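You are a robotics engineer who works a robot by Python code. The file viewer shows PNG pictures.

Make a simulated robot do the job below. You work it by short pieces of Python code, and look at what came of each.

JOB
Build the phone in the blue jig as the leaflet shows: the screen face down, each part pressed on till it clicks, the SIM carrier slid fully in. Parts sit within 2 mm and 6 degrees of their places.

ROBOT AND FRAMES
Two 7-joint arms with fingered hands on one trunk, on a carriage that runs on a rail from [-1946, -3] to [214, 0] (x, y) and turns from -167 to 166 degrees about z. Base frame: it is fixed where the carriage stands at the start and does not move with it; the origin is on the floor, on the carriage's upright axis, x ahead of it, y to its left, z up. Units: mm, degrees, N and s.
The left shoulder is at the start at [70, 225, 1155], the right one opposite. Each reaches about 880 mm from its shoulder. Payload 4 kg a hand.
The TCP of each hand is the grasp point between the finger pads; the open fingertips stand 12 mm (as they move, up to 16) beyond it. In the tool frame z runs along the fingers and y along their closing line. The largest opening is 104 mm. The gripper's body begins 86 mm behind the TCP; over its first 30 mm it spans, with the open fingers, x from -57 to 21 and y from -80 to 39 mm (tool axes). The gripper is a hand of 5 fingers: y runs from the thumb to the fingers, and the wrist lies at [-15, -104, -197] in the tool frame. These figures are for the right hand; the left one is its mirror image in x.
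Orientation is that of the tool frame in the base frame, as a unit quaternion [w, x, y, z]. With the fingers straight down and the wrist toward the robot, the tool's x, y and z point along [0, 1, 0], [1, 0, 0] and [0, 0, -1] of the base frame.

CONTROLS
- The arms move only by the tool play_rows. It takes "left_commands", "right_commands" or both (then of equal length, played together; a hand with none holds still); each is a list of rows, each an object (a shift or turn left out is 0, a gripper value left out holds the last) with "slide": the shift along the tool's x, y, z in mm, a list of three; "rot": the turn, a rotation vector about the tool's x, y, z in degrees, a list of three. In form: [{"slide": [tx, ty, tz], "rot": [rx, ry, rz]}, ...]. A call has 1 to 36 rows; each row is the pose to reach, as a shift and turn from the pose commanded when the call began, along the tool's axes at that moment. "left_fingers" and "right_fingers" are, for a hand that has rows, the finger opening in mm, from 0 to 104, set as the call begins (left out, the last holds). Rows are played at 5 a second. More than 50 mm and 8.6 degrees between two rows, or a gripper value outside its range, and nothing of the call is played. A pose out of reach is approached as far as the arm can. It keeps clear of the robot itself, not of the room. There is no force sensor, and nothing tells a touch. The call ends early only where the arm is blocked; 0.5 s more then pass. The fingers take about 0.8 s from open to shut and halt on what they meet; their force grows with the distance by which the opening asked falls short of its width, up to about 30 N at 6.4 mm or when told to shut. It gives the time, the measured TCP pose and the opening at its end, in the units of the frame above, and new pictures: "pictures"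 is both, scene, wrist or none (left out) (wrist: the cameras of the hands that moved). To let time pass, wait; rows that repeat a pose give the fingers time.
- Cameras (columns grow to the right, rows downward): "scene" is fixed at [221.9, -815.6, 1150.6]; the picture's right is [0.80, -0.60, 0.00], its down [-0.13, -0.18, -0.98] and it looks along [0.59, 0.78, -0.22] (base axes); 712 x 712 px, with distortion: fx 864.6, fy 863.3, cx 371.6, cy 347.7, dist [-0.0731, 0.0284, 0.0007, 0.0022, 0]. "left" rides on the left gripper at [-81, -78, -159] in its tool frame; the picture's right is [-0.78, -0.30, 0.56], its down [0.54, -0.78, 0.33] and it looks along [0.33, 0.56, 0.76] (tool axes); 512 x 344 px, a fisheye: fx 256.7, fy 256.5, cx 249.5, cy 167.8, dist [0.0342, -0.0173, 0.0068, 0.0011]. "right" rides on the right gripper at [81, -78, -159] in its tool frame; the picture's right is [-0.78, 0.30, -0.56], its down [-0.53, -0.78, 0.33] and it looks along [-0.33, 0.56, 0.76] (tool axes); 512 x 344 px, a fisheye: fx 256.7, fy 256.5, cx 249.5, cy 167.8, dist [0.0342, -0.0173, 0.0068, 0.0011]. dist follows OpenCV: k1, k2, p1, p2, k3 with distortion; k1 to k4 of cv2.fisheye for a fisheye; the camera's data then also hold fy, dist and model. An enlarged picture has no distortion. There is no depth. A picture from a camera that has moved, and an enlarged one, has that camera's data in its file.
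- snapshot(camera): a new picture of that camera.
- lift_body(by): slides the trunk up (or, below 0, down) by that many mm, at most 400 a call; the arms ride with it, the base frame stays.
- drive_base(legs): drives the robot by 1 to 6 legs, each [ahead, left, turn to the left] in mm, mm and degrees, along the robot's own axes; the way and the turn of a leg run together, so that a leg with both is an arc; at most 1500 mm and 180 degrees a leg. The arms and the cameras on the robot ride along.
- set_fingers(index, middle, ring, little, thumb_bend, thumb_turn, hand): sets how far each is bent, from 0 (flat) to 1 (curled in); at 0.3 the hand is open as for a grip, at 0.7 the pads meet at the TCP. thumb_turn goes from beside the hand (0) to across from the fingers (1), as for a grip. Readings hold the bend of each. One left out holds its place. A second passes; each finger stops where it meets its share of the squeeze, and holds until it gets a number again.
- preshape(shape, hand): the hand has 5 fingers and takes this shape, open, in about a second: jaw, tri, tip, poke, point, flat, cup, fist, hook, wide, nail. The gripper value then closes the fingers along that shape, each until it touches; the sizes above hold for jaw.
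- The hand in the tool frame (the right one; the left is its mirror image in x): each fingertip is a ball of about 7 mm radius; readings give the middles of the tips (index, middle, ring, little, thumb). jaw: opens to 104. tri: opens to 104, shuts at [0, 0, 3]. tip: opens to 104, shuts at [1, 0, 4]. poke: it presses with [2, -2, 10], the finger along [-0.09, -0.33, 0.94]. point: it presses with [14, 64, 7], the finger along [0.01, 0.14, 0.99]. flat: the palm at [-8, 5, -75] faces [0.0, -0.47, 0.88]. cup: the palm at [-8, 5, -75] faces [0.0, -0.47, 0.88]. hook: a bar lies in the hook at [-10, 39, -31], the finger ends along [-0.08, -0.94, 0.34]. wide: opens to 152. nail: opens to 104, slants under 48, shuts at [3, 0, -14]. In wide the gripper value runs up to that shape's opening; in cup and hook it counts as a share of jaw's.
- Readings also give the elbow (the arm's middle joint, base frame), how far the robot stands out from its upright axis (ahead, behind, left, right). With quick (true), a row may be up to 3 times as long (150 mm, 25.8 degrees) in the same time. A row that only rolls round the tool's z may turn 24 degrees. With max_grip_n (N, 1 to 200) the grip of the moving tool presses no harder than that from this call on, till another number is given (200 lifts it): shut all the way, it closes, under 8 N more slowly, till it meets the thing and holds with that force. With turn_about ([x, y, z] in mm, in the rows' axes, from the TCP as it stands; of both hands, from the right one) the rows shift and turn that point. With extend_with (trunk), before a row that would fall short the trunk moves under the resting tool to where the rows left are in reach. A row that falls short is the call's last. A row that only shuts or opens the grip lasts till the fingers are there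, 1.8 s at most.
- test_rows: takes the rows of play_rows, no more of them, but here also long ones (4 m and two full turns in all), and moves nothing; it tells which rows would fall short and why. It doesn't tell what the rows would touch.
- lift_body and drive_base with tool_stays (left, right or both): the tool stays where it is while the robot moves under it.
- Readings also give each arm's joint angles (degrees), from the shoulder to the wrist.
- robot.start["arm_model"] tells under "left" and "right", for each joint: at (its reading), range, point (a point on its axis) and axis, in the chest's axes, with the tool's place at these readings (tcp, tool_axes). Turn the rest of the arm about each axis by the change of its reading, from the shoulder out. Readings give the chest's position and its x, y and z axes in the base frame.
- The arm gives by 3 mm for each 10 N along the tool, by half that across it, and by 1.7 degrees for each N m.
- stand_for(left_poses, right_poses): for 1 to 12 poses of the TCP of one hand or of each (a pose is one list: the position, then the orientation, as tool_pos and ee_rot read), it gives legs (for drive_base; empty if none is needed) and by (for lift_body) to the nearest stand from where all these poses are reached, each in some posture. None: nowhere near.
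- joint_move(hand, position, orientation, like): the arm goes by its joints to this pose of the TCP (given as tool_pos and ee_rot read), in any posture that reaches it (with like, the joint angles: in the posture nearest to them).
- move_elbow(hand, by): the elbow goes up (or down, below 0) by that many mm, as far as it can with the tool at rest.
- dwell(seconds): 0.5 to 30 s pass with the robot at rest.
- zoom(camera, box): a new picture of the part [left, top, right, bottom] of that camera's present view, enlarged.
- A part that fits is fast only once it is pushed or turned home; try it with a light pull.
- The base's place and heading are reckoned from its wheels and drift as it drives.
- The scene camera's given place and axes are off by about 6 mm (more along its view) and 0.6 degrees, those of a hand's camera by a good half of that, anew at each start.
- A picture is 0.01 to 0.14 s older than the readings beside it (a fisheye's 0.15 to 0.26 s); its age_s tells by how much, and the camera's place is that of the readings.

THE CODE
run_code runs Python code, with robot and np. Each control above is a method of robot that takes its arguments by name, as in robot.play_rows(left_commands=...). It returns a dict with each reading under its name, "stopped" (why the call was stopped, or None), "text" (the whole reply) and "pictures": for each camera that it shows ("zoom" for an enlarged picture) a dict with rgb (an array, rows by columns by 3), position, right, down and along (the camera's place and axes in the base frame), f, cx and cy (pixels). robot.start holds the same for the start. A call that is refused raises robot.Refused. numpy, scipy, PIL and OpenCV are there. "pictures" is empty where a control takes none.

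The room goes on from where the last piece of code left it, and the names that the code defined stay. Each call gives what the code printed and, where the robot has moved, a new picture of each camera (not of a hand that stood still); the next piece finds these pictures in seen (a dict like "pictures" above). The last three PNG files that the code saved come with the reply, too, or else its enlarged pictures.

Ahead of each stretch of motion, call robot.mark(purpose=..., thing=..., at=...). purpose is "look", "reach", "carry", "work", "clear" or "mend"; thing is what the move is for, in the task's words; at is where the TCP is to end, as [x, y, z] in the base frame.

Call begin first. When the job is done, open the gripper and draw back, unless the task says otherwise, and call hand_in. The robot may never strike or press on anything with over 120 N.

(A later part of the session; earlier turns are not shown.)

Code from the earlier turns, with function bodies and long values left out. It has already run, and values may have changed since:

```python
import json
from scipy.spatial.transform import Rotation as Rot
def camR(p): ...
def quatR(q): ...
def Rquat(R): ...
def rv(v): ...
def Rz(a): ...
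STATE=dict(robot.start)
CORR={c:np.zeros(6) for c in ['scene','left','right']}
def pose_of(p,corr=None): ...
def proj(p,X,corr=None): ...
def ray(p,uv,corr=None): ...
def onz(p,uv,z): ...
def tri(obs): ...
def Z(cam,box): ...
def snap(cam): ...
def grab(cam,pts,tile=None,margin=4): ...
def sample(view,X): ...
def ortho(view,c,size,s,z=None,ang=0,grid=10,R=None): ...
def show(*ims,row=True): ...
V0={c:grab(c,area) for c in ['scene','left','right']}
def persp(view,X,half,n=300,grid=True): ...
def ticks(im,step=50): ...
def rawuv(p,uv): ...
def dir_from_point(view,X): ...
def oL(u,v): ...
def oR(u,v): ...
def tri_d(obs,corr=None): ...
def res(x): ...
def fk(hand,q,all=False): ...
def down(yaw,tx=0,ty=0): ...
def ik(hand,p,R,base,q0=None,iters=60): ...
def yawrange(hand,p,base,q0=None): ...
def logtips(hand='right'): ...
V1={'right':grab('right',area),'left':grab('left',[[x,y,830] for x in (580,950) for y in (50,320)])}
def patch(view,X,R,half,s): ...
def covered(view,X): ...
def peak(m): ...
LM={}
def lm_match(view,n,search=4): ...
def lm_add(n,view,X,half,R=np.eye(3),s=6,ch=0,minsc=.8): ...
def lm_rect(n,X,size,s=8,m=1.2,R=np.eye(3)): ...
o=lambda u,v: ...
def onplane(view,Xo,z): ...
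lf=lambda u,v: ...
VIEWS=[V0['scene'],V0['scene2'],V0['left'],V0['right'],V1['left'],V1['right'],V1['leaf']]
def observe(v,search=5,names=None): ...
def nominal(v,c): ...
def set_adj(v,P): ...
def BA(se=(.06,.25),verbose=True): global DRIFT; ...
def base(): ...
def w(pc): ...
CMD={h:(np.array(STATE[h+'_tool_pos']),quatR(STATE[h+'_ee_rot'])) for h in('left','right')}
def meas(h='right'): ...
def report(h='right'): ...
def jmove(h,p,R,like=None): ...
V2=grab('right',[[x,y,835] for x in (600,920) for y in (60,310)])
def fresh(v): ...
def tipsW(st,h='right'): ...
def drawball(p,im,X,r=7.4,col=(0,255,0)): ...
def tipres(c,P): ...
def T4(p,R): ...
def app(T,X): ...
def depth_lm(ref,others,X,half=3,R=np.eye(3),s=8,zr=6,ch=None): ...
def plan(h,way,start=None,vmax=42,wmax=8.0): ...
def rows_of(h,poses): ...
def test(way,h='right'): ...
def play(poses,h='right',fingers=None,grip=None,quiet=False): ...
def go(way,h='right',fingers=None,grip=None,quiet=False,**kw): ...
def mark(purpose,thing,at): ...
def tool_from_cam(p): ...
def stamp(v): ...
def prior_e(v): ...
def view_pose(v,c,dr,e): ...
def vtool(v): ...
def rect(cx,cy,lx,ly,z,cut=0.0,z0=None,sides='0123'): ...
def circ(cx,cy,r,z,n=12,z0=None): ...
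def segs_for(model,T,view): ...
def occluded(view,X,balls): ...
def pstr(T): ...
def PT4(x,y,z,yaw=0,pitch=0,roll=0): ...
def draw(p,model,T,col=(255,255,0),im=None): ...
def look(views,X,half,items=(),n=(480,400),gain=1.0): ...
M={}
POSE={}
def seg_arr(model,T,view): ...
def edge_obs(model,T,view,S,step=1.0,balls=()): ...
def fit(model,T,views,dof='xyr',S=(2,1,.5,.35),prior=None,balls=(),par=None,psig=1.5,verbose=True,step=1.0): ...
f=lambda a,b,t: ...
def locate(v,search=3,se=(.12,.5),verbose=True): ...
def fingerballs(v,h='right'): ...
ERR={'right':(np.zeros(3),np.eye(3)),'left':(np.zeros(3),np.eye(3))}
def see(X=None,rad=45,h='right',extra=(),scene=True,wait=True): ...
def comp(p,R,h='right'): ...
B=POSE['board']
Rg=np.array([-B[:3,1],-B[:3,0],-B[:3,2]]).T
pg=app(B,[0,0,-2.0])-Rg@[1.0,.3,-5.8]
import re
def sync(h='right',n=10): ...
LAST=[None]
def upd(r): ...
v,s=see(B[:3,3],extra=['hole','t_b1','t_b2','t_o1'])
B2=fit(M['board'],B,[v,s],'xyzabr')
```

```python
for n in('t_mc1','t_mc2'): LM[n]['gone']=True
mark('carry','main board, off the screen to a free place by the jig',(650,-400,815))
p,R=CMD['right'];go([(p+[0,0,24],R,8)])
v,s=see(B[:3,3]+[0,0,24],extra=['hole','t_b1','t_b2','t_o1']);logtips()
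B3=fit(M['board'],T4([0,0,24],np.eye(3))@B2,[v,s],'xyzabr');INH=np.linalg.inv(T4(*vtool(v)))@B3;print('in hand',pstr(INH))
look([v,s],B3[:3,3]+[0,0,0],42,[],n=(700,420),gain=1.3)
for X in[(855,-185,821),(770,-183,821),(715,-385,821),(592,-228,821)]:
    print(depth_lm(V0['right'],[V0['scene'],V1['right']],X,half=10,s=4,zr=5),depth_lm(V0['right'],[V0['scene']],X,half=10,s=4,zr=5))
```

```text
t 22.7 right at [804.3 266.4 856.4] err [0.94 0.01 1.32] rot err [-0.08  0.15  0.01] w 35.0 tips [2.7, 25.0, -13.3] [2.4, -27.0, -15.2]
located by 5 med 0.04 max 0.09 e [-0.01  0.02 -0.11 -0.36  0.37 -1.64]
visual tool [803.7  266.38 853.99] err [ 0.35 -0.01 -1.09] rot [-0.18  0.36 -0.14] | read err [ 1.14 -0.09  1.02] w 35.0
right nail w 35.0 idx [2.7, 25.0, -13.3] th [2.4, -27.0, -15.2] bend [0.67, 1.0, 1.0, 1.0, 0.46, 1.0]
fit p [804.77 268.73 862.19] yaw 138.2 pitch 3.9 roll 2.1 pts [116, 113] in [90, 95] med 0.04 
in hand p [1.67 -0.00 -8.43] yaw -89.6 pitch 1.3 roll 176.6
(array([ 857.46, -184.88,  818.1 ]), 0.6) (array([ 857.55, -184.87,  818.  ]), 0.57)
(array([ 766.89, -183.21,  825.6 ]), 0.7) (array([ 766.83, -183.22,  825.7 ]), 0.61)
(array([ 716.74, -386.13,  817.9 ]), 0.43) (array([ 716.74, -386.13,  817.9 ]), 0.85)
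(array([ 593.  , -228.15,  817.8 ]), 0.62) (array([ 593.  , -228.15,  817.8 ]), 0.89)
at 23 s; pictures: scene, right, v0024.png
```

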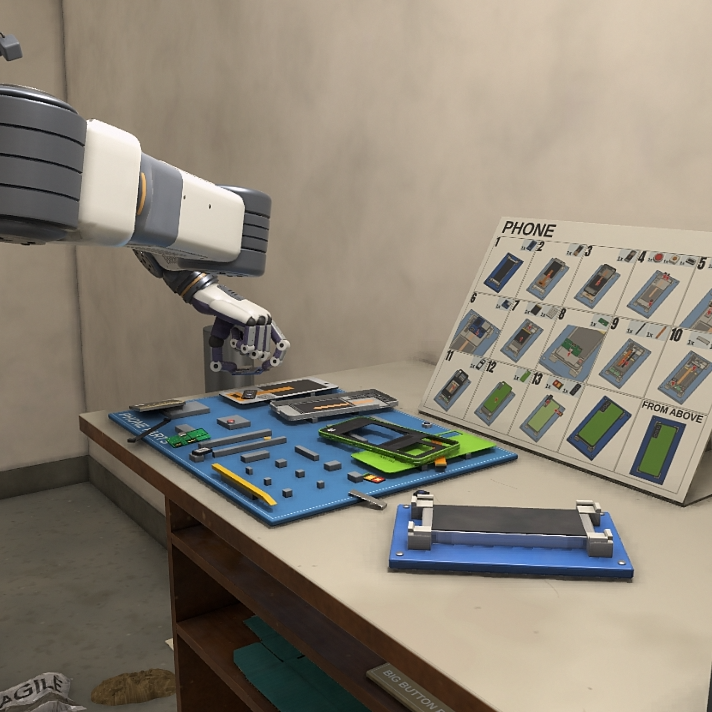

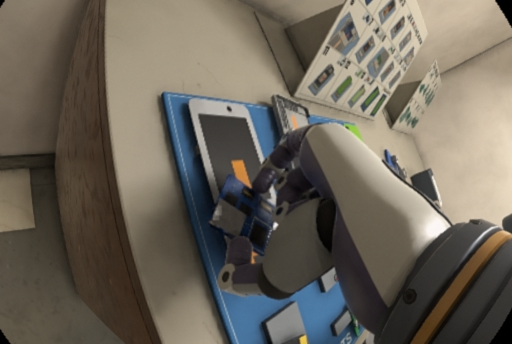

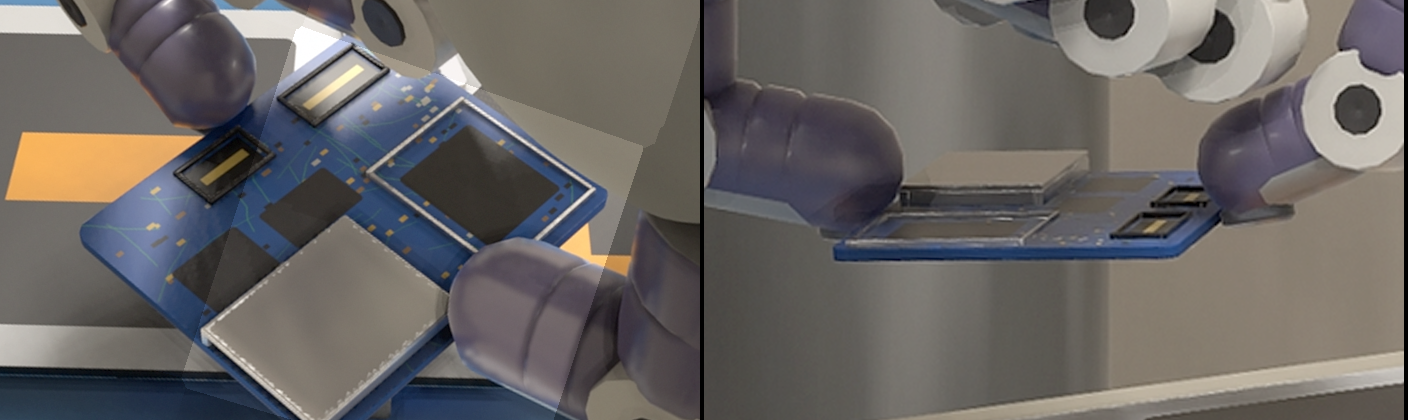

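```python
ZT=817.9
def tool_for(Tpart,inh): T=Tpart@np.linalg.inv(inh);return T[:3,3],T[:3,:3]
def arc(p0,R0,p1,R1,lift,turn=None,vmax=42,wmax=7.8,bias=0.0):
    """one flowing path from p0 to p1 that rises to height lift; turn: degrees about the vertical, if the long way is meant"""
    p0=np.array(p0,float);p1=np.array(p1,float);s=np.linspace(0,1,400)
    c1=np.r_[p0[:2],p0[2]+(lift-p0[2])*1.33];c2=np.r_[p1[:2],p1[2]+(lift-p1[2])*1.33]
    Pp=((1-s)**3)[:,None]*p0+(3*s*(1-s)**2)[:,None]*c1+(3*s*s*(1-s))[:,None]*c2+(s**3)[:,None]*p1
    if turn is None:
        turn=(np.degrees(np.arctan2(R1[1,1],R1[0,1])-np.arctan2(R0[1,1],R0[0,1]))+180)%360-180
    rest=Rot.from_matrix(R0.T@Rz(-turn)@R1).as_rotvec();u=s*s*(3-2*s)
    ang=np.hypot(turn,np.degrees(np.linalg.norm(rest)))*1.03
    cost=np.maximum(np.linalg.norm(np.diff(Pp,axis=0),axis=1)/vmax,np.diff(u)*ang/wmax);cum=np.r_[0,np.cumsum(cost)]
    n=int(np.ceil(cum[-1]+1));st=np.r_[.5,np.ones(max(n-2,0)),.5] if n>1 else np.ones(1);tt=np.cumsum(st)/st.sum()*cum[-1];out=[]
    for t in tt:
        k=np.interp(t,cum,s);uu=k*k*(3-2*k);out.append((np.array([np.interp(k,s,Pp[:,i]) for i in range(3)]),Rz(turn*uu)@R0@Rot.from_rotvec(rest*uu).as_matrix()))
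    return out
def tryposes(ps,h='right'):
    ps=ps if len(ps)<=36 else [ps[i] for i in np.linspace(0,len(ps)-1,36).astype(int)]
    t=robot.test_rows(**{h+'_commands':rows_of(h,ps)})['text'].split('\n')[0];
    if 'every row is in reach' not in t: print(t)
    return 'every row is in reach' in t
pb,Rb=tool_for(PT4(650,-395,ZT+1.2,-42),INH);pb,Rb=comp(pb,Rb);print(pb)
ps=arc(*CMD['right'],pb+[0,0,14],Rb,915,turn=179.5);print(len(ps),tryposes(ps+[(pb,Rb)]))
q=STATE['right_joint angles']
for p_,R_ in ps[::4]+[ps[-1]]:
    q,e=ik('right',p_,R_,base(),q);print(p_,q,round(e,1),w(fk('right',q,True)[2][3][0]))
```

```text
[ 650.94 -393.25  811.87]
26 True
[801.1  256.61 871.19] [  85.85    0.39 -102.27   57.24   61.28 -105.98  122.75] 0.0 [ 669.76   23.83 1127.09]
[776.3  149.26 903.  ] [  96.71   27.79 -109.35  105.01   56.51  -96.18  117.09] 0.0 [ 722.32 -129.39 1185.53]
[751.49  41.92 913.  ] [  95.67   58.63 -107.6   131.53   41.85  -80.46   89.45] 0.0 [ 691.28 -306.94 1169.  ]
[726.69 -65.43 914.78] [  91.56   93.22 -103.12  138.57   54.48  -49.81   36.57] 0.0 [ 554.31 -454.94 1151.4 ]
[ 701.88 -172.78  909.32] [  89.04  113.   -100.24  128.16  107.28  -47.28  -45.39] 0.0 [ 444.46 -495.04 1154.29]
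[ 677.08 -280.13  893.91] [  92.46  117.55 -103.39  111.77  124.41  -74.78  -93.43] 0.0 [ 417.77 -498.57 1145.29]
[ 652.36 -387.14  844.8 ] [  89.34  114.57 -109.54   95.32  120.37  -91.91 -132.64] 0.0 [ 434.37 -496.65 1150.66]
[ 650.94 -393.25  825.87] [  88.67  113.17 -112.61   93.4   120.13  -89.84 -136.44] 0.0 [ 442.16 -495.41 1150.94]
at 23 s; pictures: scene
```

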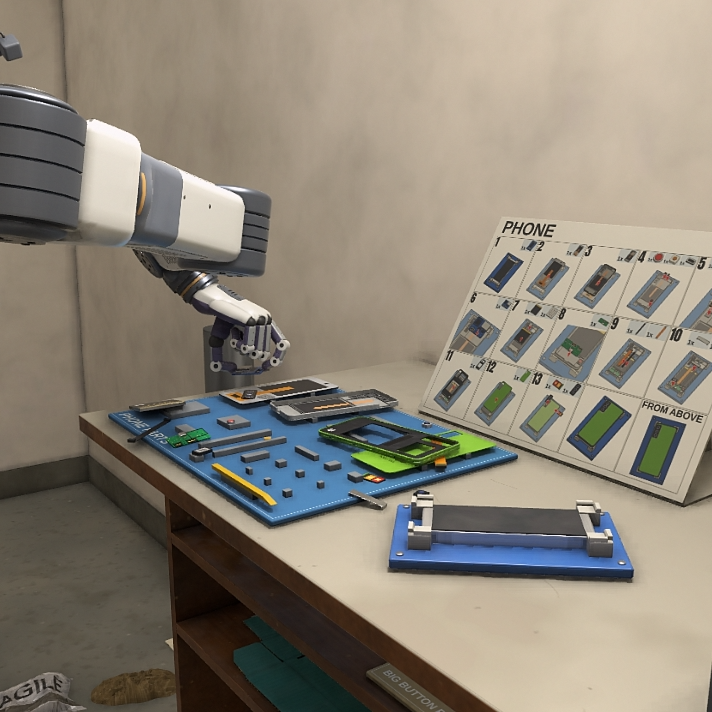

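```python
play(ps)
v,s=see(np.array([650,-395,835]),extra=['s1','s2','s3','s4','nr','a3','b3','b2','a2','b1','a1','c3','L13','LF','LA','L12','sim','ald']);logtips();print(list(v['obs']))
V4=v;VIEWS.append(v)
Tn=T4(*vtool(v))@INH;print(pstr(Tn));Tn=fit(M['board'],Tn,[v,s],'xyzabr');INH=np.linalg.inv(T4(*vtool(v)))@Tn;print('in hand',pstr(INH))
look([v,s],Tn[:3,3],42,[(M['board'],Tn)],n=(700,420),gain=1.3)
```

```text
t 28.9 right at [ 651.8 -392.8  825.9] err [0.86 0.45 0.03] rot err [ 0.24 -0.18  0.22] w 34.8 tips [2.3, 23.7, -14.6] [2.4, -27.0, -15.2]
no landmarks
visual tool [ 652.29 -393.82  826.15] err [ 1.35 -0.57  0.27] rot [ 0.16 -0.21  0.15] | read err [0.86 0.45 0.03] w 34.8
right nail w 34.8 idx [2.3, 23.7, -14.6] th [2.4, -27.0, -15.2] bend [0.68, 1.0, 1.0, 1.0, 0.46, 1.0]
[]
p [650.93 -395.62 834.44] yaw -41.7 pitch -0.2 roll 0.6
fit p [651.06 -396.72 834.63] yaw -42.0 pitch -0.3 roll -0.5 pts [131, 60] in [117, 51] med 0.03 
in hand p [2.38 -0.82 -8.69] yaw -89.3 pitch 1.5 roll 175.5
at 29 s; pictures: scene, right, v0025.png
```

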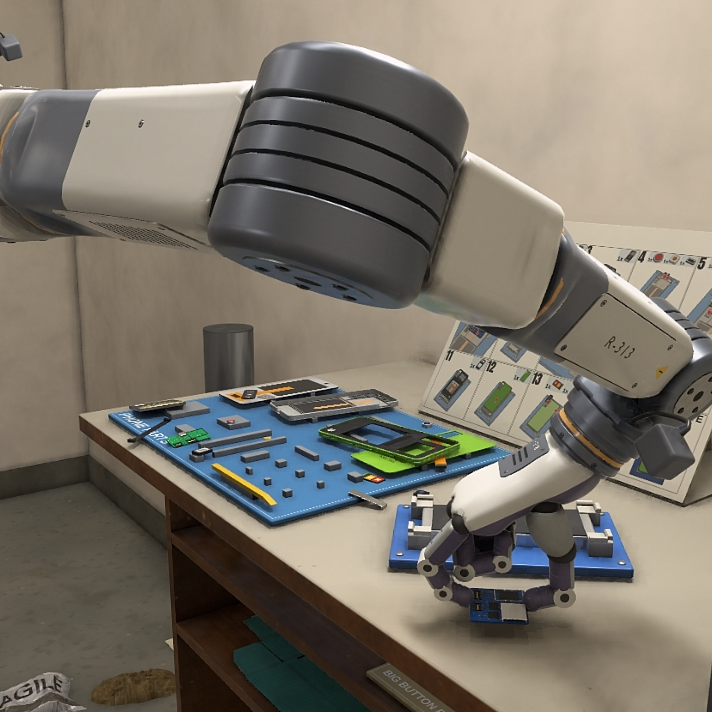

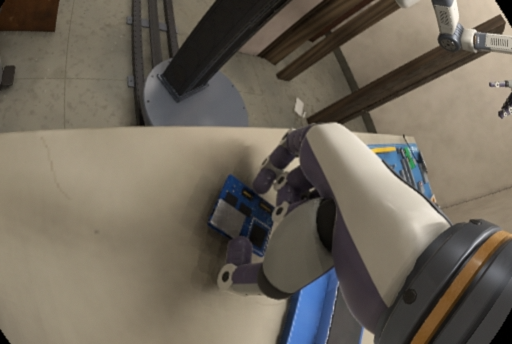

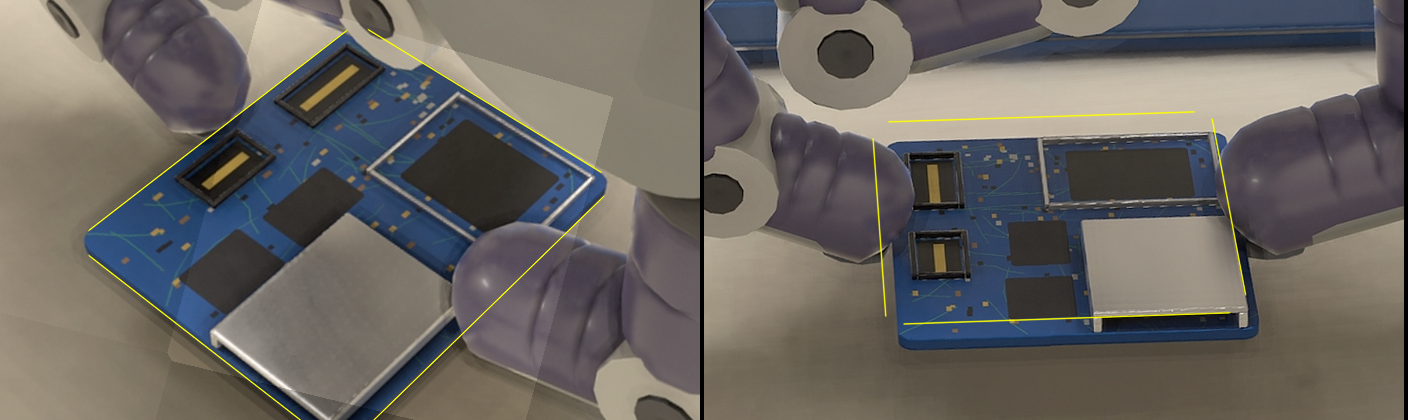

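```python
def pairmarks(tag,v,s,T,pts,half=4,search=8):
    ns=[]
    for i,pt in enumerate(pts):
        n='p_%s%d'%(tag,i);lm_add(n,v,app(T,pt),half,R=T[:3,:3],minsc=.6);m=lm_match(s,n,search)
        if m and m[1]>.6:
            v['obs'][n]=dir_from_point(v,LM[n]['X']);s.setdefault('obs',{})[n]=dir_from_point(s,m[0]);ns.append((n,round(float(m[1]),2),(T[:3,:3].T@(m[0]-LM[n]['X'])).round(1)[:2].tolist()))
        LM[n]['gone']=True
    print(ns)
    if not any(x is s for x in VIEWS): VIEWS.append(s)
    if not any(x is v for x in VIEWS): VIEWS.append(v)
pairmarks('b',v,s,Tn,[(-15.5,13,.3),(-15.5,-6,.3),(-3,-17,.3),(3,20,.2),(-3,2,.3)])
BA(se=(.1,.5));print(tipres(CORR,None))
Tn=fit(M['board'],T4(*vtool(v))@INH,[v,s],'xyzabr');INH=np.linalg.inv(T4(*vtool(v)))@Tn;print('in hand',pstr(INH),vtool(v)[0],CMD['right'][0])
look([v,s],Tn[:3,3],42,[(M['board'],Tn)],n=(600,360),gain=1.3)
```

```text
[('p_b0', 0.87, [1.3, -6.6]), ('p_b1', 0.95, [1.1, -6.4]), ('p_b2', 0.98, [2.8, 4.8]), ('p_b3', 0.88, [7.3, -5.0]), ('p_b4', 0.64, [1.2, -6.2])]
scene [ 0.74 -0.47 -0.34  0.1  -5.03  0.39] +- [0.03 0.07 0.03 1.23 0.85 1.25]
left [0.01 0.01 0.22 1.97 4.2  3.77] +- [0.08 0.08 0.09 0.88 0.8  0.88]
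right [-0.    0.22 -0.31  0.88 -2.3   4.44] +- [0.07 0.06 0.07 0.52 0.52 0.77]
drift [-0.77 -0.11 -0.02] cost 80.6 n 786
left 43 med 0.06 max 0.22 [ 0.04 -0.04  0.02  0.08 -0.5   0.29]
right 40 med 0.07 max 0.60 [ 0.03 -0.04  0.03 -0.12  0.48  0.32]
left 21 med 0.06 max 0.14 [-0.04  0.03 -0.03 -0.29  0.47 -0.4 ]
right 35 med 0.05 max 0.13 [-0.12  0.02  0.05 -0.07  0.4  -0.17]
right 16 med 0.06 max 0.12 [ 0.07 -0.04 -0.05  1.02  0.1  -0.02]
right 11 med 0.03 max 0.07 [ 0.05  0.05 -0.01 -0.61 -0.55  0.37]
right 5 med 0.01 max 0.03 [-0.01  0.   -0.01  0.11 -0.48 -0.53]
scene 5 med 0.15 max 3.58 [0. 0. 0. 0. 0. 0.]
mat z 827.33 stand z 834.25 screw z 831.61
[ 0.78 -1.46 -0.25 -0.2   0.62  0.11 -2.33 -0.63  0.14  2.67  1.51 -0.38]
fit p [650.74 -396.97 833.41] yaw -42.3 pitch -0.1 roll 0.1 pts [131, 121] in [106, 100] med 0.03 
in hand p [2.55 -0.36 -8.00] yaw -89.0 pitch 1.3 roll 176.1 [ 652.4  -394.3   825.62] [ 650.94 -393.25  825.87]
at 29 s; pictures: v0026.png
```

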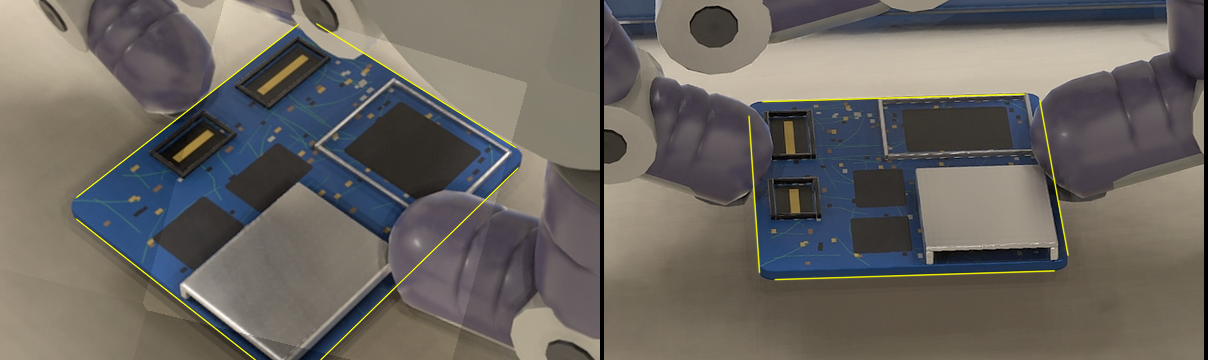

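```python
for n in('p_b2','p_b3'): v['obs'].pop(n);s['obs'].pop(n);LM.pop(n)
BA(se=(.1,.5),verbose=False);ZM=LM['nr']['X'][2]
ZT=np.mean([depth_lm(V0['right'],[V0['scene']],X,half=10,s=4,zr=3)[0][2] for X in[(717,-386,819),(593,-228,819)]]);print(ZM,ZT,{k:CORR[k] for k in CORR})
Tn=fit(M['board'],Tn,[v,s],'xyzabr',S=(1,.5,.35))
dz=Tn[2,3]-(ZT+1.2+.6);print(dz)
p,R=CMD['right'];go([(p-[0,0,dz-3],R,6),(p-[0,0,dz],R,1.6)])
upd(robot.dwell(seconds=.5));s=fresh(grab('scene',[[650+a,-397-a,z] for a in(-30,30) for z in(815,840)]));v=fresh(grab('right',[[650+a,-397+b,822] for a in(-30,30) for b in(-30,30)]))
T2=fit(M['board'],T4([0,0,-dz],np.eye(3))@Tn,[s],'xzab',S=(1.5,.8,.4))
look([s],T2[:3,3],36,[],n=(900,420),gain=1.3)
```

```text
827.3223376870038 819.1 {'scene': array([ 0.74, -0.46, -0.34,  0.04, -5.03,  0.34]), 'left': array([0.01, 0.01, 0.22, 1.96, 4.21, 3.77]), 'right': array([-0.  ,  0.22, -0.31,  0.87, -2.29,  4.42])}
fit p [650.71 -396.99 833.42] yaw -42.4 pitch -0.2 roll 0.1 pts [131, 121] in [114, 100] med 0.03 
12.519641241797785
t 30.5 right at [ 652.3 -394.4  813.8] err [ 1.36 -1.15  0.44] rot err [ 0.31 -0.02  0.12] w 34.7 tips [2.0, 24.7, -12.6] [1.9, -26.4, -14.5]
fit p [650.36 -396.67 820.80] yaw -42.4 pitch -0.9 roll 0.4 pts [129] in [80] med 0.05
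at 31 s; pictures: scene, right, v0027.png
```

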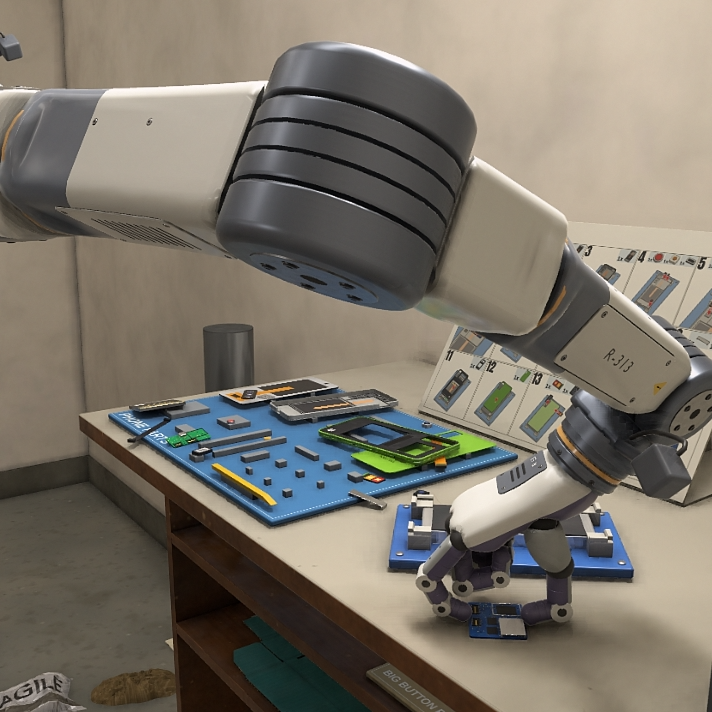

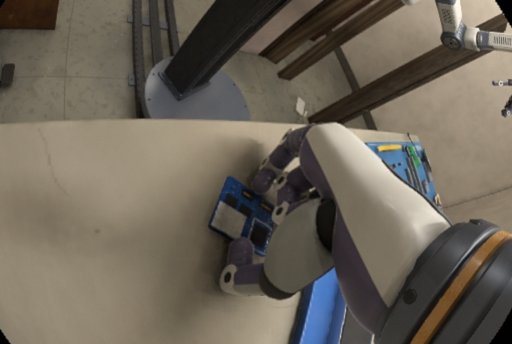

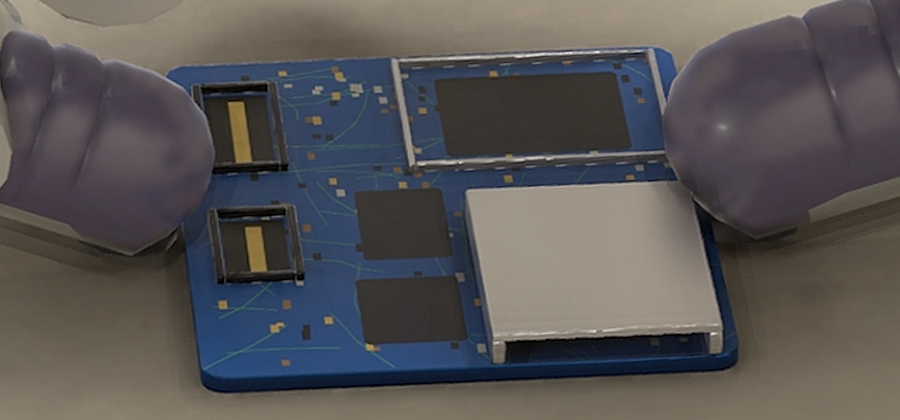

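```python
mark('clear','main board',CMD['right'][0]+[0,0,20])
play([(CMD['right'][0]+[0,0,.5],CMD['right'][1])],fingers=48);logtips()
upd(robot.dwell(seconds=.5))
s=fresh(grab('scene',[[650+a,-397-a,z] for a in(-30,30) for z in(815,830)]));v=fresh(grab('right',[[650+a,-397+b,822] for a in(-30,30) for b in(-30,30)]))
T2[2,3]=ZT+1.2;POSE['board']=fit(M['board'],T2,[s],'xyrab',S=(1.5,.8,.4));BOARDV=(v,s)
sd=fresh(grab('scene',[[x,y,838] for x in(755,815) for y in(195,265)]))
ZD=LM['t_o1']['X'][2];print('display top',ZD)
f=lambda a,b,t:rect(0,0,a,b,0,1,z0=-t)
POSE['shield'],pr=fit(f,PT4(*LM['t_shield']['X'],103),[V2,V1['left'],V0['left'],sd],'xyzr',par=[19.5,15.5,1.3],S=(1.2,.6,.35));M['shield']=f(*pr)
f=lambda b,t:rect(0,0,42,b,0,4,z0=-t,sides='123')+circ(-12.7,0,4.9,.1)+circ(0,0,4.9,.1)
Lx=LM['t_lens']['X'];POSE['glass'],pr=fit(f,PT4(Lx[0]+7.1,Lx[1]+10.5,Lx[2],56),[V2,V1['left'],V0['left'],sd],'xyzr',par=[17.5,1.3],S=(1.2,.6,.35));M['glass']=f(*pr)
look([V2,sd],(790,226,838),36,[(M['shield'],POSE['shield']),(M['glass'],POSE['glass'])],n=(700,420))
```

```text
t 32.4 right at [ 652.1 -393.7  814.4] err [ 1.16 -0.45  0.54] rot err [ 0.09 -0.37  0.11] w 48.9 tips [1.0, 31.3, -13.5] [-0.1, -32.5, -14.4]
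right nail w 48.9 idx [1.0, 31.3, -13.5] th [-0.1, -32.5, -14.4] bend [0.6, 0.93, 0.96, 0.98, 0.38, 1.0]
fit p [651.50 -395.48 820.31] yaw -40.8 pitch -1.3 roll -0.6 pts [91] in [40] med 0.14 
display top 836.646333697188
fit p [798.68 210.54 838.03] yaw 105.8 pitch 0.0 roll 0.0 pts [60, 60, 33, 60] in [53, 47, 15, 46] med 0.04 [19.88 15.42  1.77]
fit p [784.12 233.54 839.07] yaw 55.0 pitch 0.0 roll 0.0 pts [113, 110, 101, 126] in [90, 78, 80, 72] med 0.07 [18.77  1.25]
at 33 s; pictures: scene, right, v0028.png
```

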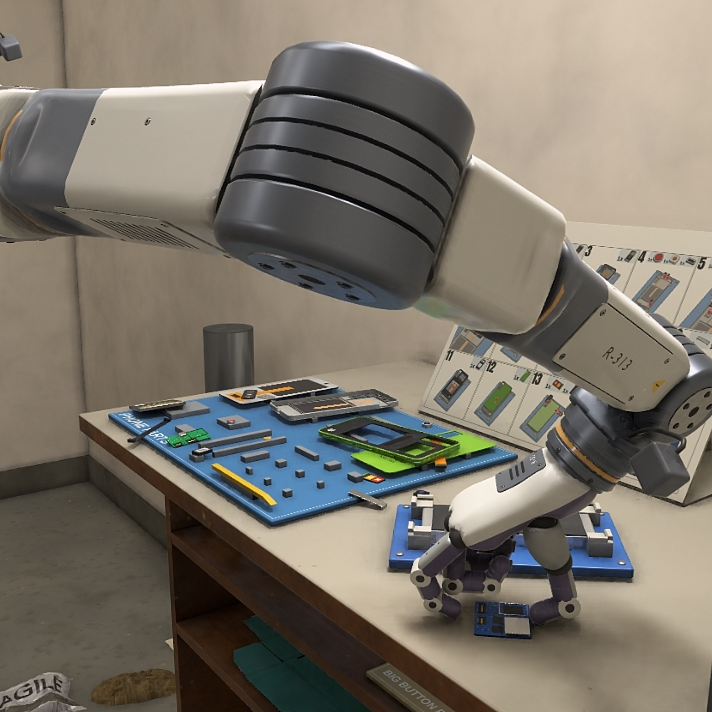

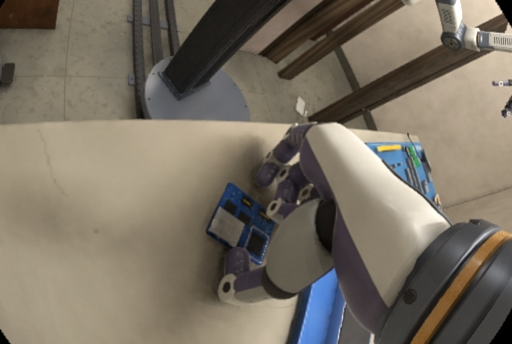

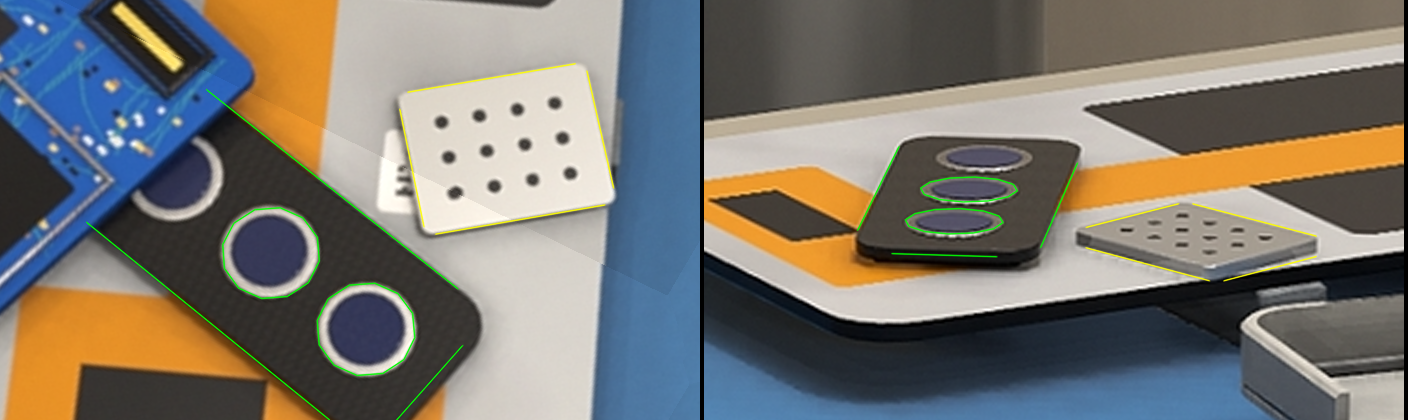

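```python
LM['t_shield']['gone']=LM['t_lens']['gone']=True
NAILC=np.array([2.7,.4,-7.2])
def nailpose(X,yaw,c=NAILC,tx=0,ty=0):
    R=down(yaw,tx,ty);return np.asarray(X,float)-R@c,R
def rise(d,h='right',v=12,**kw):
    p,R=CMD[h];return go([(p+[0,0,d],R,v)],h,quiet=True,**kw)
S=POSE['shield'];pg,Rg=nailpose([S[0,3]+.2,S[1,3]-.6,ZD],15.8)
rise(16)
mark('reach','shield can lying on the screen',pg)
ERR['right']=(np.array([0,0,0.]),np.eye(3))
ps=arc(*CMD['right'],pg+[0,0,8],Rg,920);assert tryposes(ps);play(ps,fingers=23)
DL=['hole','t_b1','t_b2','t_o1','t_o2','t_conn','e1','txt0','txt1','mfo']
v,s=see(S[:3,3],rad=35,extra=DL);logtips()
POSE['shield']=S=fit(M['shield'],S,[v,s],'xyr')
look([v,s],S[:3,3]+[0,0,5],32,[(M['shield'],S)],n=(700,420),gain=1.2)
```

```text
t 38.0 right at [799.8 207.2 837.6] err [ 0.57 -0.03  0.15] rot err [0.23 0.11 0.05] w 23.5 tips [3.4, 19.0, -14.4] [3.1, -18.9, -14.8]
located by 5 med 0.04 max 0.08 e [-0.02  0.01 -0.07 -0.65 -0.87 -0.13]
visual tool [798.24 207.1  836.98] err [-0.98 -0.14 -0.46] rot [0.23 0.13 0.02] | read err [ 0.57 -0.03  0.45] w 23.5
right nail w 23.5 idx [3.4, 19.0, -14.4] th [3.1, -18.9, -14.8] bend [0.71, 0.93, 0.95, 0.96, 0.5, 1.0]
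fit p [798.63 210.71 838.03] yaw 105.2 pitch 0.0 roll 0.0 pts [45, 59] in [40, 51] med 0.05
at 38 s; pictures: scene, right, v0029.png
```

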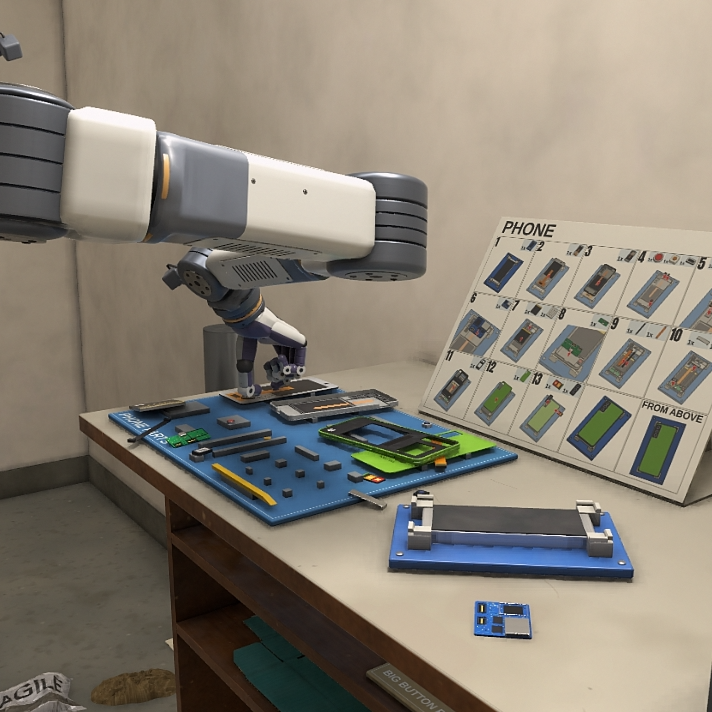

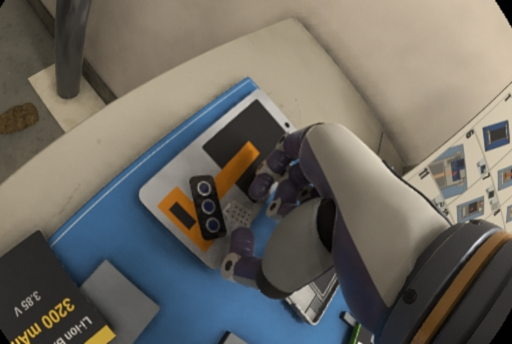

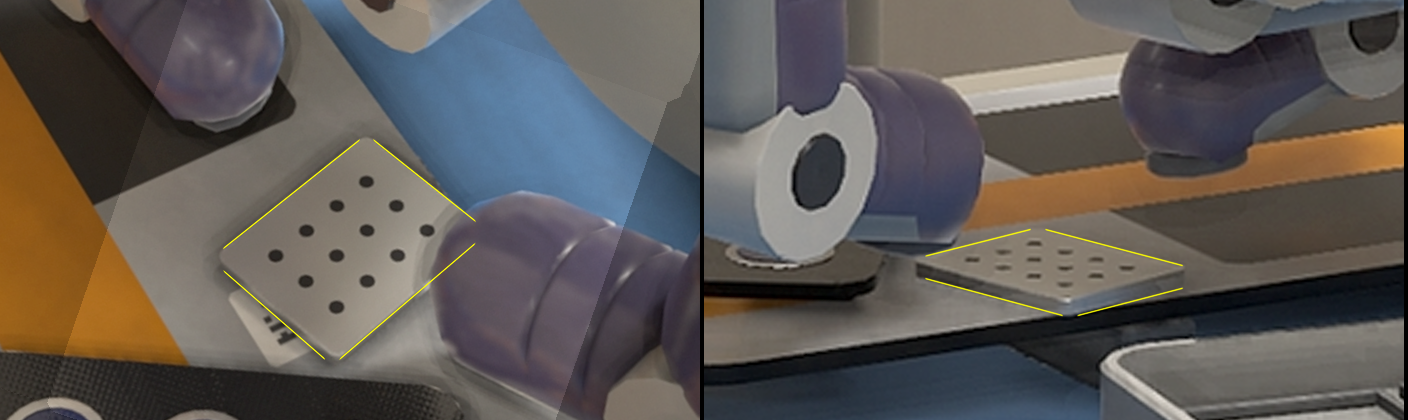

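```python
pg,Rg=nailpose([S[0,3]+.2,S[1,3]-.5,ZD-.4],15.2)
go([comp(pg+[0,0,2.5],Rg)+(6,),comp(pg,Rg)+(1.5,)])
play([CMD['right']],fingers=0,grip=5)
v,s=see(S[:3,3],rad=35,extra=DL);logtips();print('want',pg)
look([v,s],S[:3,3]+[0,0,3],28,[(M['shield'],S)],n=(700,420),gain=1.2)
```

```text
t 39.3 right at [798.2 207.7 830. ] err [-1.93  0.06  0.49] rot err [-0.16 -0.01  0.19] w 23.6 tips [3.4, 19.0, -14.4] [3.1, -18.9, -14.8]
t 40.1 right at [798.4 207.6 830.5] err [-1.73 -0.04  0.99] rot err [-0.16 -0.01  0.19] w 11.8 tips [3.5, 12.3, -12.9] [1.6, -15.1, -14.0]
located by 5 med 0.04 max 0.06 e [-0.04  0.13 -0.11  0.91 -0.71 -0.41]
visual tool [799.23 206.69 829.37] err [-0.9  -0.95 -0.14] rot [-0.2   0.12  0.19] | read err [-1.93 -0.94  0.99] w 11.7
right nail w 11.7 idx [3.0, 12.3, -14.7] th [2.9, -14.8, -14.7] bend [0.74, 0.95, 0.97, 0.98, 0.5, 1.0]
want [799.15 207.5  829.05]
at 41 s; pictures: scene, right, v0030.png
```

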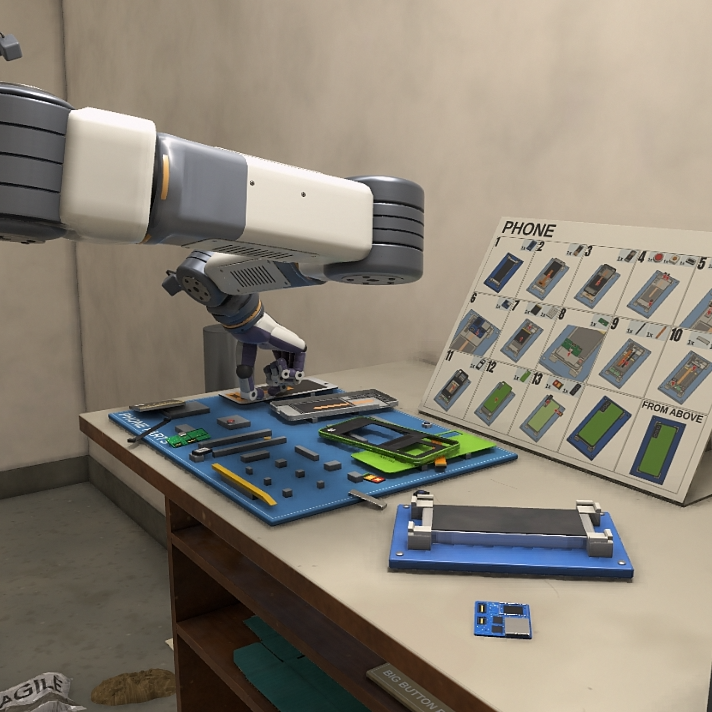

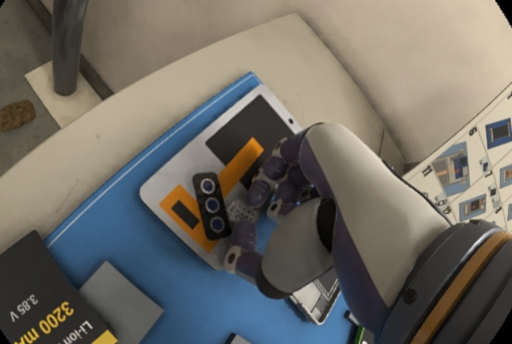

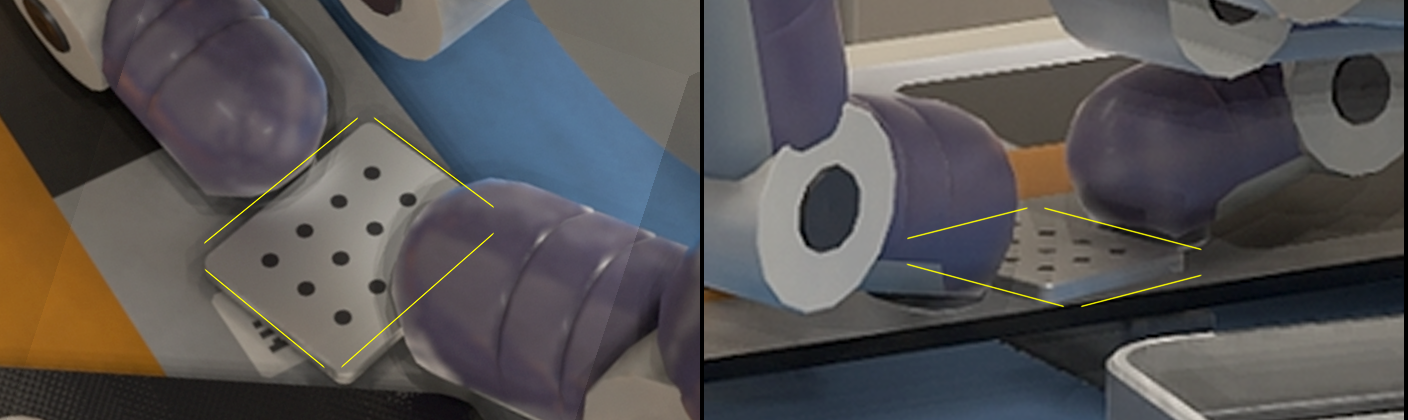

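```python
pt,Rt=nailpose([705,-462,ZT],48)
mark('carry','shield can, off the screen to a free place by the jig',pt)
p,R=CMD['right'];ERR['right']=(np.zeros(3),np.eye(3))
ps=plan('right',[(p+[0,0,16],R,8)]);ps+=arc(*ps[-1],pt+[0,0,8],Rt,910);assert tryposes(ps);play(ps)
v,s=see(np.array([705,-462,828]),rad=30,extra=['s2','s3']);logtips()
Sn=fit(M['shield'],PT4(705,-462,ZT+8+2.2,138),[v,s],'xyzabr',S=(2.5,1.2,.6,.35));print('in hand',pstr(np.linalg.inv(T4(*vtool(v)))@Sn))
look([v,s],Sn[:3,3],28,[(M['shield'],Sn)],n=(600,360),gain=1.2)
```

```text
t 45.3 right at [ 705.9 -463.5  822.6] err [-0.84  0.6   2.7 ] rot err [-0.13  0.3   0.16] w 10.3 tips [3.0, 12.8, -13.2] [2.9, -14.8, -14.7]
located by 1 med 0.02 max 0.02 e [-0.1  -0.03  0.01  0.06 -0.55 -0.93]
visual tool [ 706.26 -463.48  820.76] err [-0.48  0.63  0.86] rot [-0.36  0.17  0.17] | read err [-0.64  0.5   2.9 ] w 10.4
right nail w 10.4 idx [3.0, 12.8, -13.2] th [2.9, -14.8, -14.7] bend [0.74, 1.0, 1.0, 1.0, 0.5, 1.0]
fit p [703.31 -460.84 828.64] yaw 137.6 pitch 1.0 roll 1.0 pts [38, 22] in [36, 22] med 0.05 
in hand p [3.94 -0.06 -7.89] yaw 0.6 pitch -0.9 roll -179.3
at 46 s; pictures: scene, right, v0031.png
```

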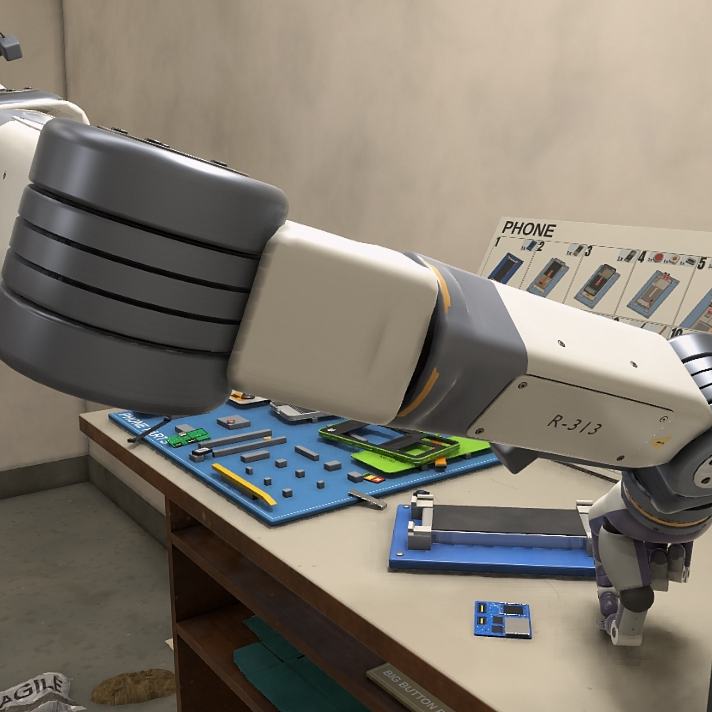

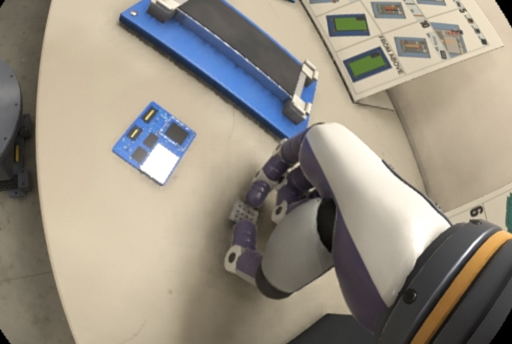

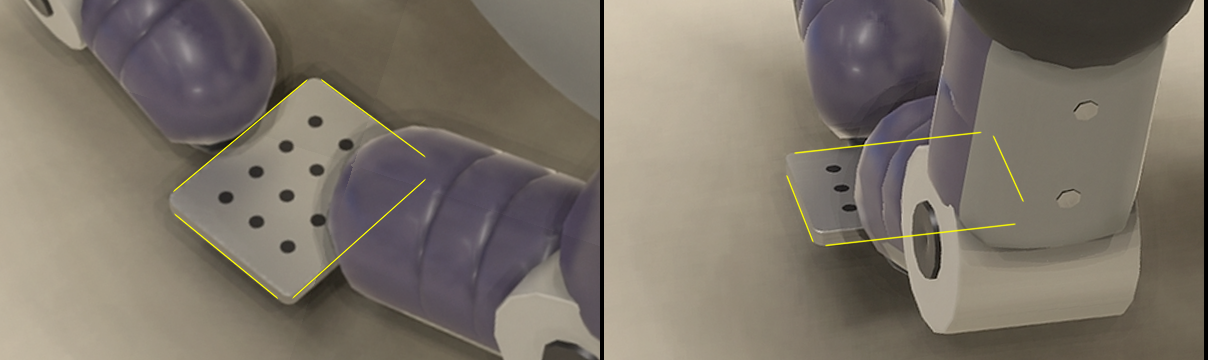

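```python
p,R=CMD['right'];go([(p-[0,0,5.5],R,6),(p-[0,0,7.6],R,1.2)],quiet=True)
mark('clear','shield can',CMD['right'][0]+[0,0,14]);play([CMD['right']],fingers=27)
POSE['shield']=PT4(Sn[0,3],Sn[1,3],ZT+1.5,137.6)
M['glass']=rect(0,0,44,18.8,0,4,z0=-1.3)+circ(-12.7,0,4.9,.1)+circ(0,0,4.9,.1)+circ(12.7,0,4.9,.1)
G=POSE['glass'];pg,Rg=nailpose([G[0,3],G[1,3],ZD],-35)
mark('reach','camera glass lying on the screen',pg)
p,R=CMD['right'];ps=plan('right',[(p+[0,0,12],R,8)]);ps+=arc(*ps[-1],pg+[0,0,9],Rg,915);assert tryposes(ps);play(ps)
v,s=see(G[:3,3],rad=35,extra=DL);logtips()
f=lambda a,b,r,d:rect(0,0,a,b,0,4,z0=-1.3)+circ(-d,0,r,.1)+circ(0,0,r,.1)+circ(d,0,r,.1)
G,pr=fit(f,G,[v,s],'xyzr',par=[44,18.8,4.9,12.7],S=(1.2,.6,.35));POSE['glass']=G;M['glass']=f(*pr)
look([v,s],G[:3,3]+[0,0,3],32,[(M['glass'],G)],n=(700,420),gain=1.3)
```

```text
t 48.1 right at [ 708.2 -463.8  813.9] err [1.46 0.3  1.6 ] rot err [-0.32  0.12  0.16] w 26.7 tips [2.3, 21.2, -12.9] [1.5, -22.1, -15.0]
t 52.8 right at [783.4 231.2 839.8] err [ 1.15 -0.36  1.35] rot err [-0.    0.26  0.03] w 26.7 tips [2.3, 21.2, -12.9] [1.8, -21.1, -15.0]
located by 6 med 0.08 max 0.30 e [ 0.07  0.17 -0.18 -0.18  0.62 -0.53]
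visual tool [782.24 232.37 839.05] err [-0.    0.81  0.6 ] rot [ 0.11  0.41 -0.2 ] | read err [ 1.15 -0.36  1.35] w 26.7
right nail w 26.7 idx [2.3, 21.2, -12.9] th [1.8, -21.1, -15.0] bend [0.71, 0.93, 0.95, 0.96, 0.5, 1.0]
fit p [784.24 233.95 839.84] yaw 54.7 pitch 0.0 roll 0.0 pts [147, 132] in [128, 60] med 0.06 [44.56 18.43  5.02 13.01]
at 53 s; pictures: scene, right, v0032.png
```

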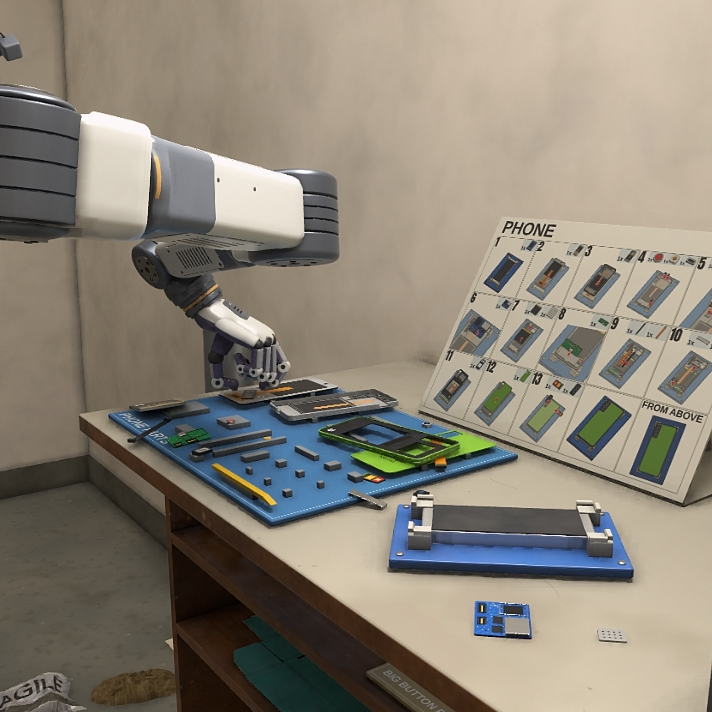

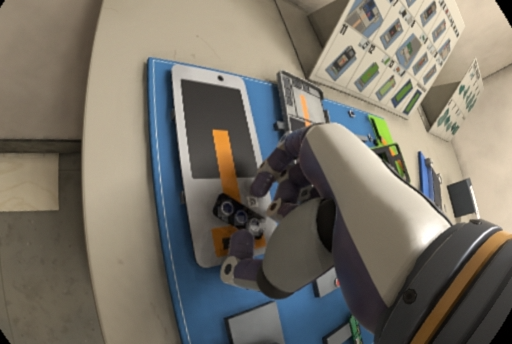

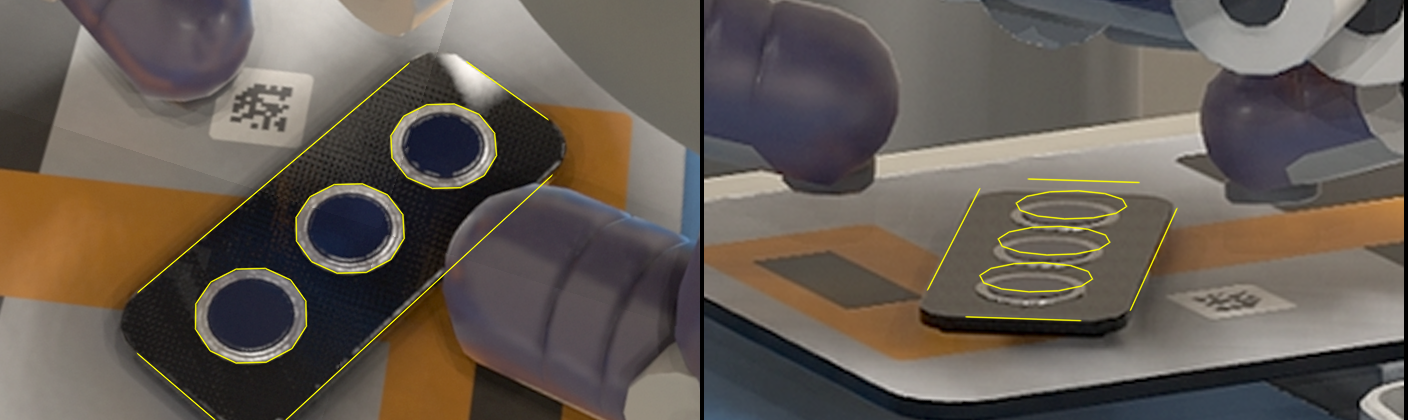

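```python
G=fit(M['glass'],T4([0,0,-.7],np.eye(3))@G,[v,s],'xyzr',S=(.7,.4,.3))
pg,Rg=nailpose([G[0,3],G[1,3],ZD-.2],-35.3)
go([comp(pg+[0,0,2.5],Rg)+(7,),comp(pg,Rg)+(1.5,)],quiet=True)
play([CMD['right']],fingers=0,grip=5)
pt,Rt=nailpose([640,-490,ZT],48)
mark('carry','camera glass, off the screen to a free place by the jig',pt)
rise(16,v=8)
v,s=see(G[:3,3]+[0,0,14],rad=35,extra=DL);logtips()
Gn=fit(M['glass'],T4([0,0,16],np.eye(3))@G,[v,s],'xyzabr',S=(2,1,.5,.35));INH=np.linalg.inv(T4(*vtool(v)))@Gn;print('in hand',pstr(INH))
look([v,s],Gn[:3,3],30,[(M['glass'],Gn)],n=(600,360),gain=1.3)
```

```text
fit p [784.25 233.94 839.82] yaw 54.7 pitch 0.0 roll 0.0 pts [147, 126] in [129, 70] med 0.05 
t 55.1 right at [781.7 230.3 829.9] err [-0.66 -0.86  1.26] rot err [-0.24  0.1   0.13] w 15.7 tips [2.8, 12.6, -13.1] [2.5, -16.2, -15.4]
located by 6 med 0.09 max 0.52 e [ 0.04  0.08 -0.19 -0.06  0.08  0.25]
visual tool [781.97 232.   844.51] err [-0.4   0.84 -0.14] rot [-0.1   0.36 -0.04] | read err [-0.26  0.14  0.66] w 11.4
right nail w 11.4 idx [3.2, 11.6, -13.6] th [3.5, -15.0, -14.1] bend [0.74, 1.0, 1.0, 1.0, 0.5, 1.0]
fit p [783.98 235.17 855.12] yaw 54.9 pitch 5.3 roll -3.1 pts [72, 61] in [36, 34] med 0.11 
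in hand p [3.73 -0.15 -10.62] yaw -0.0 pitch -5.2 roll 177.1
at 57 s; pictures: scene, right, v0033.png
```

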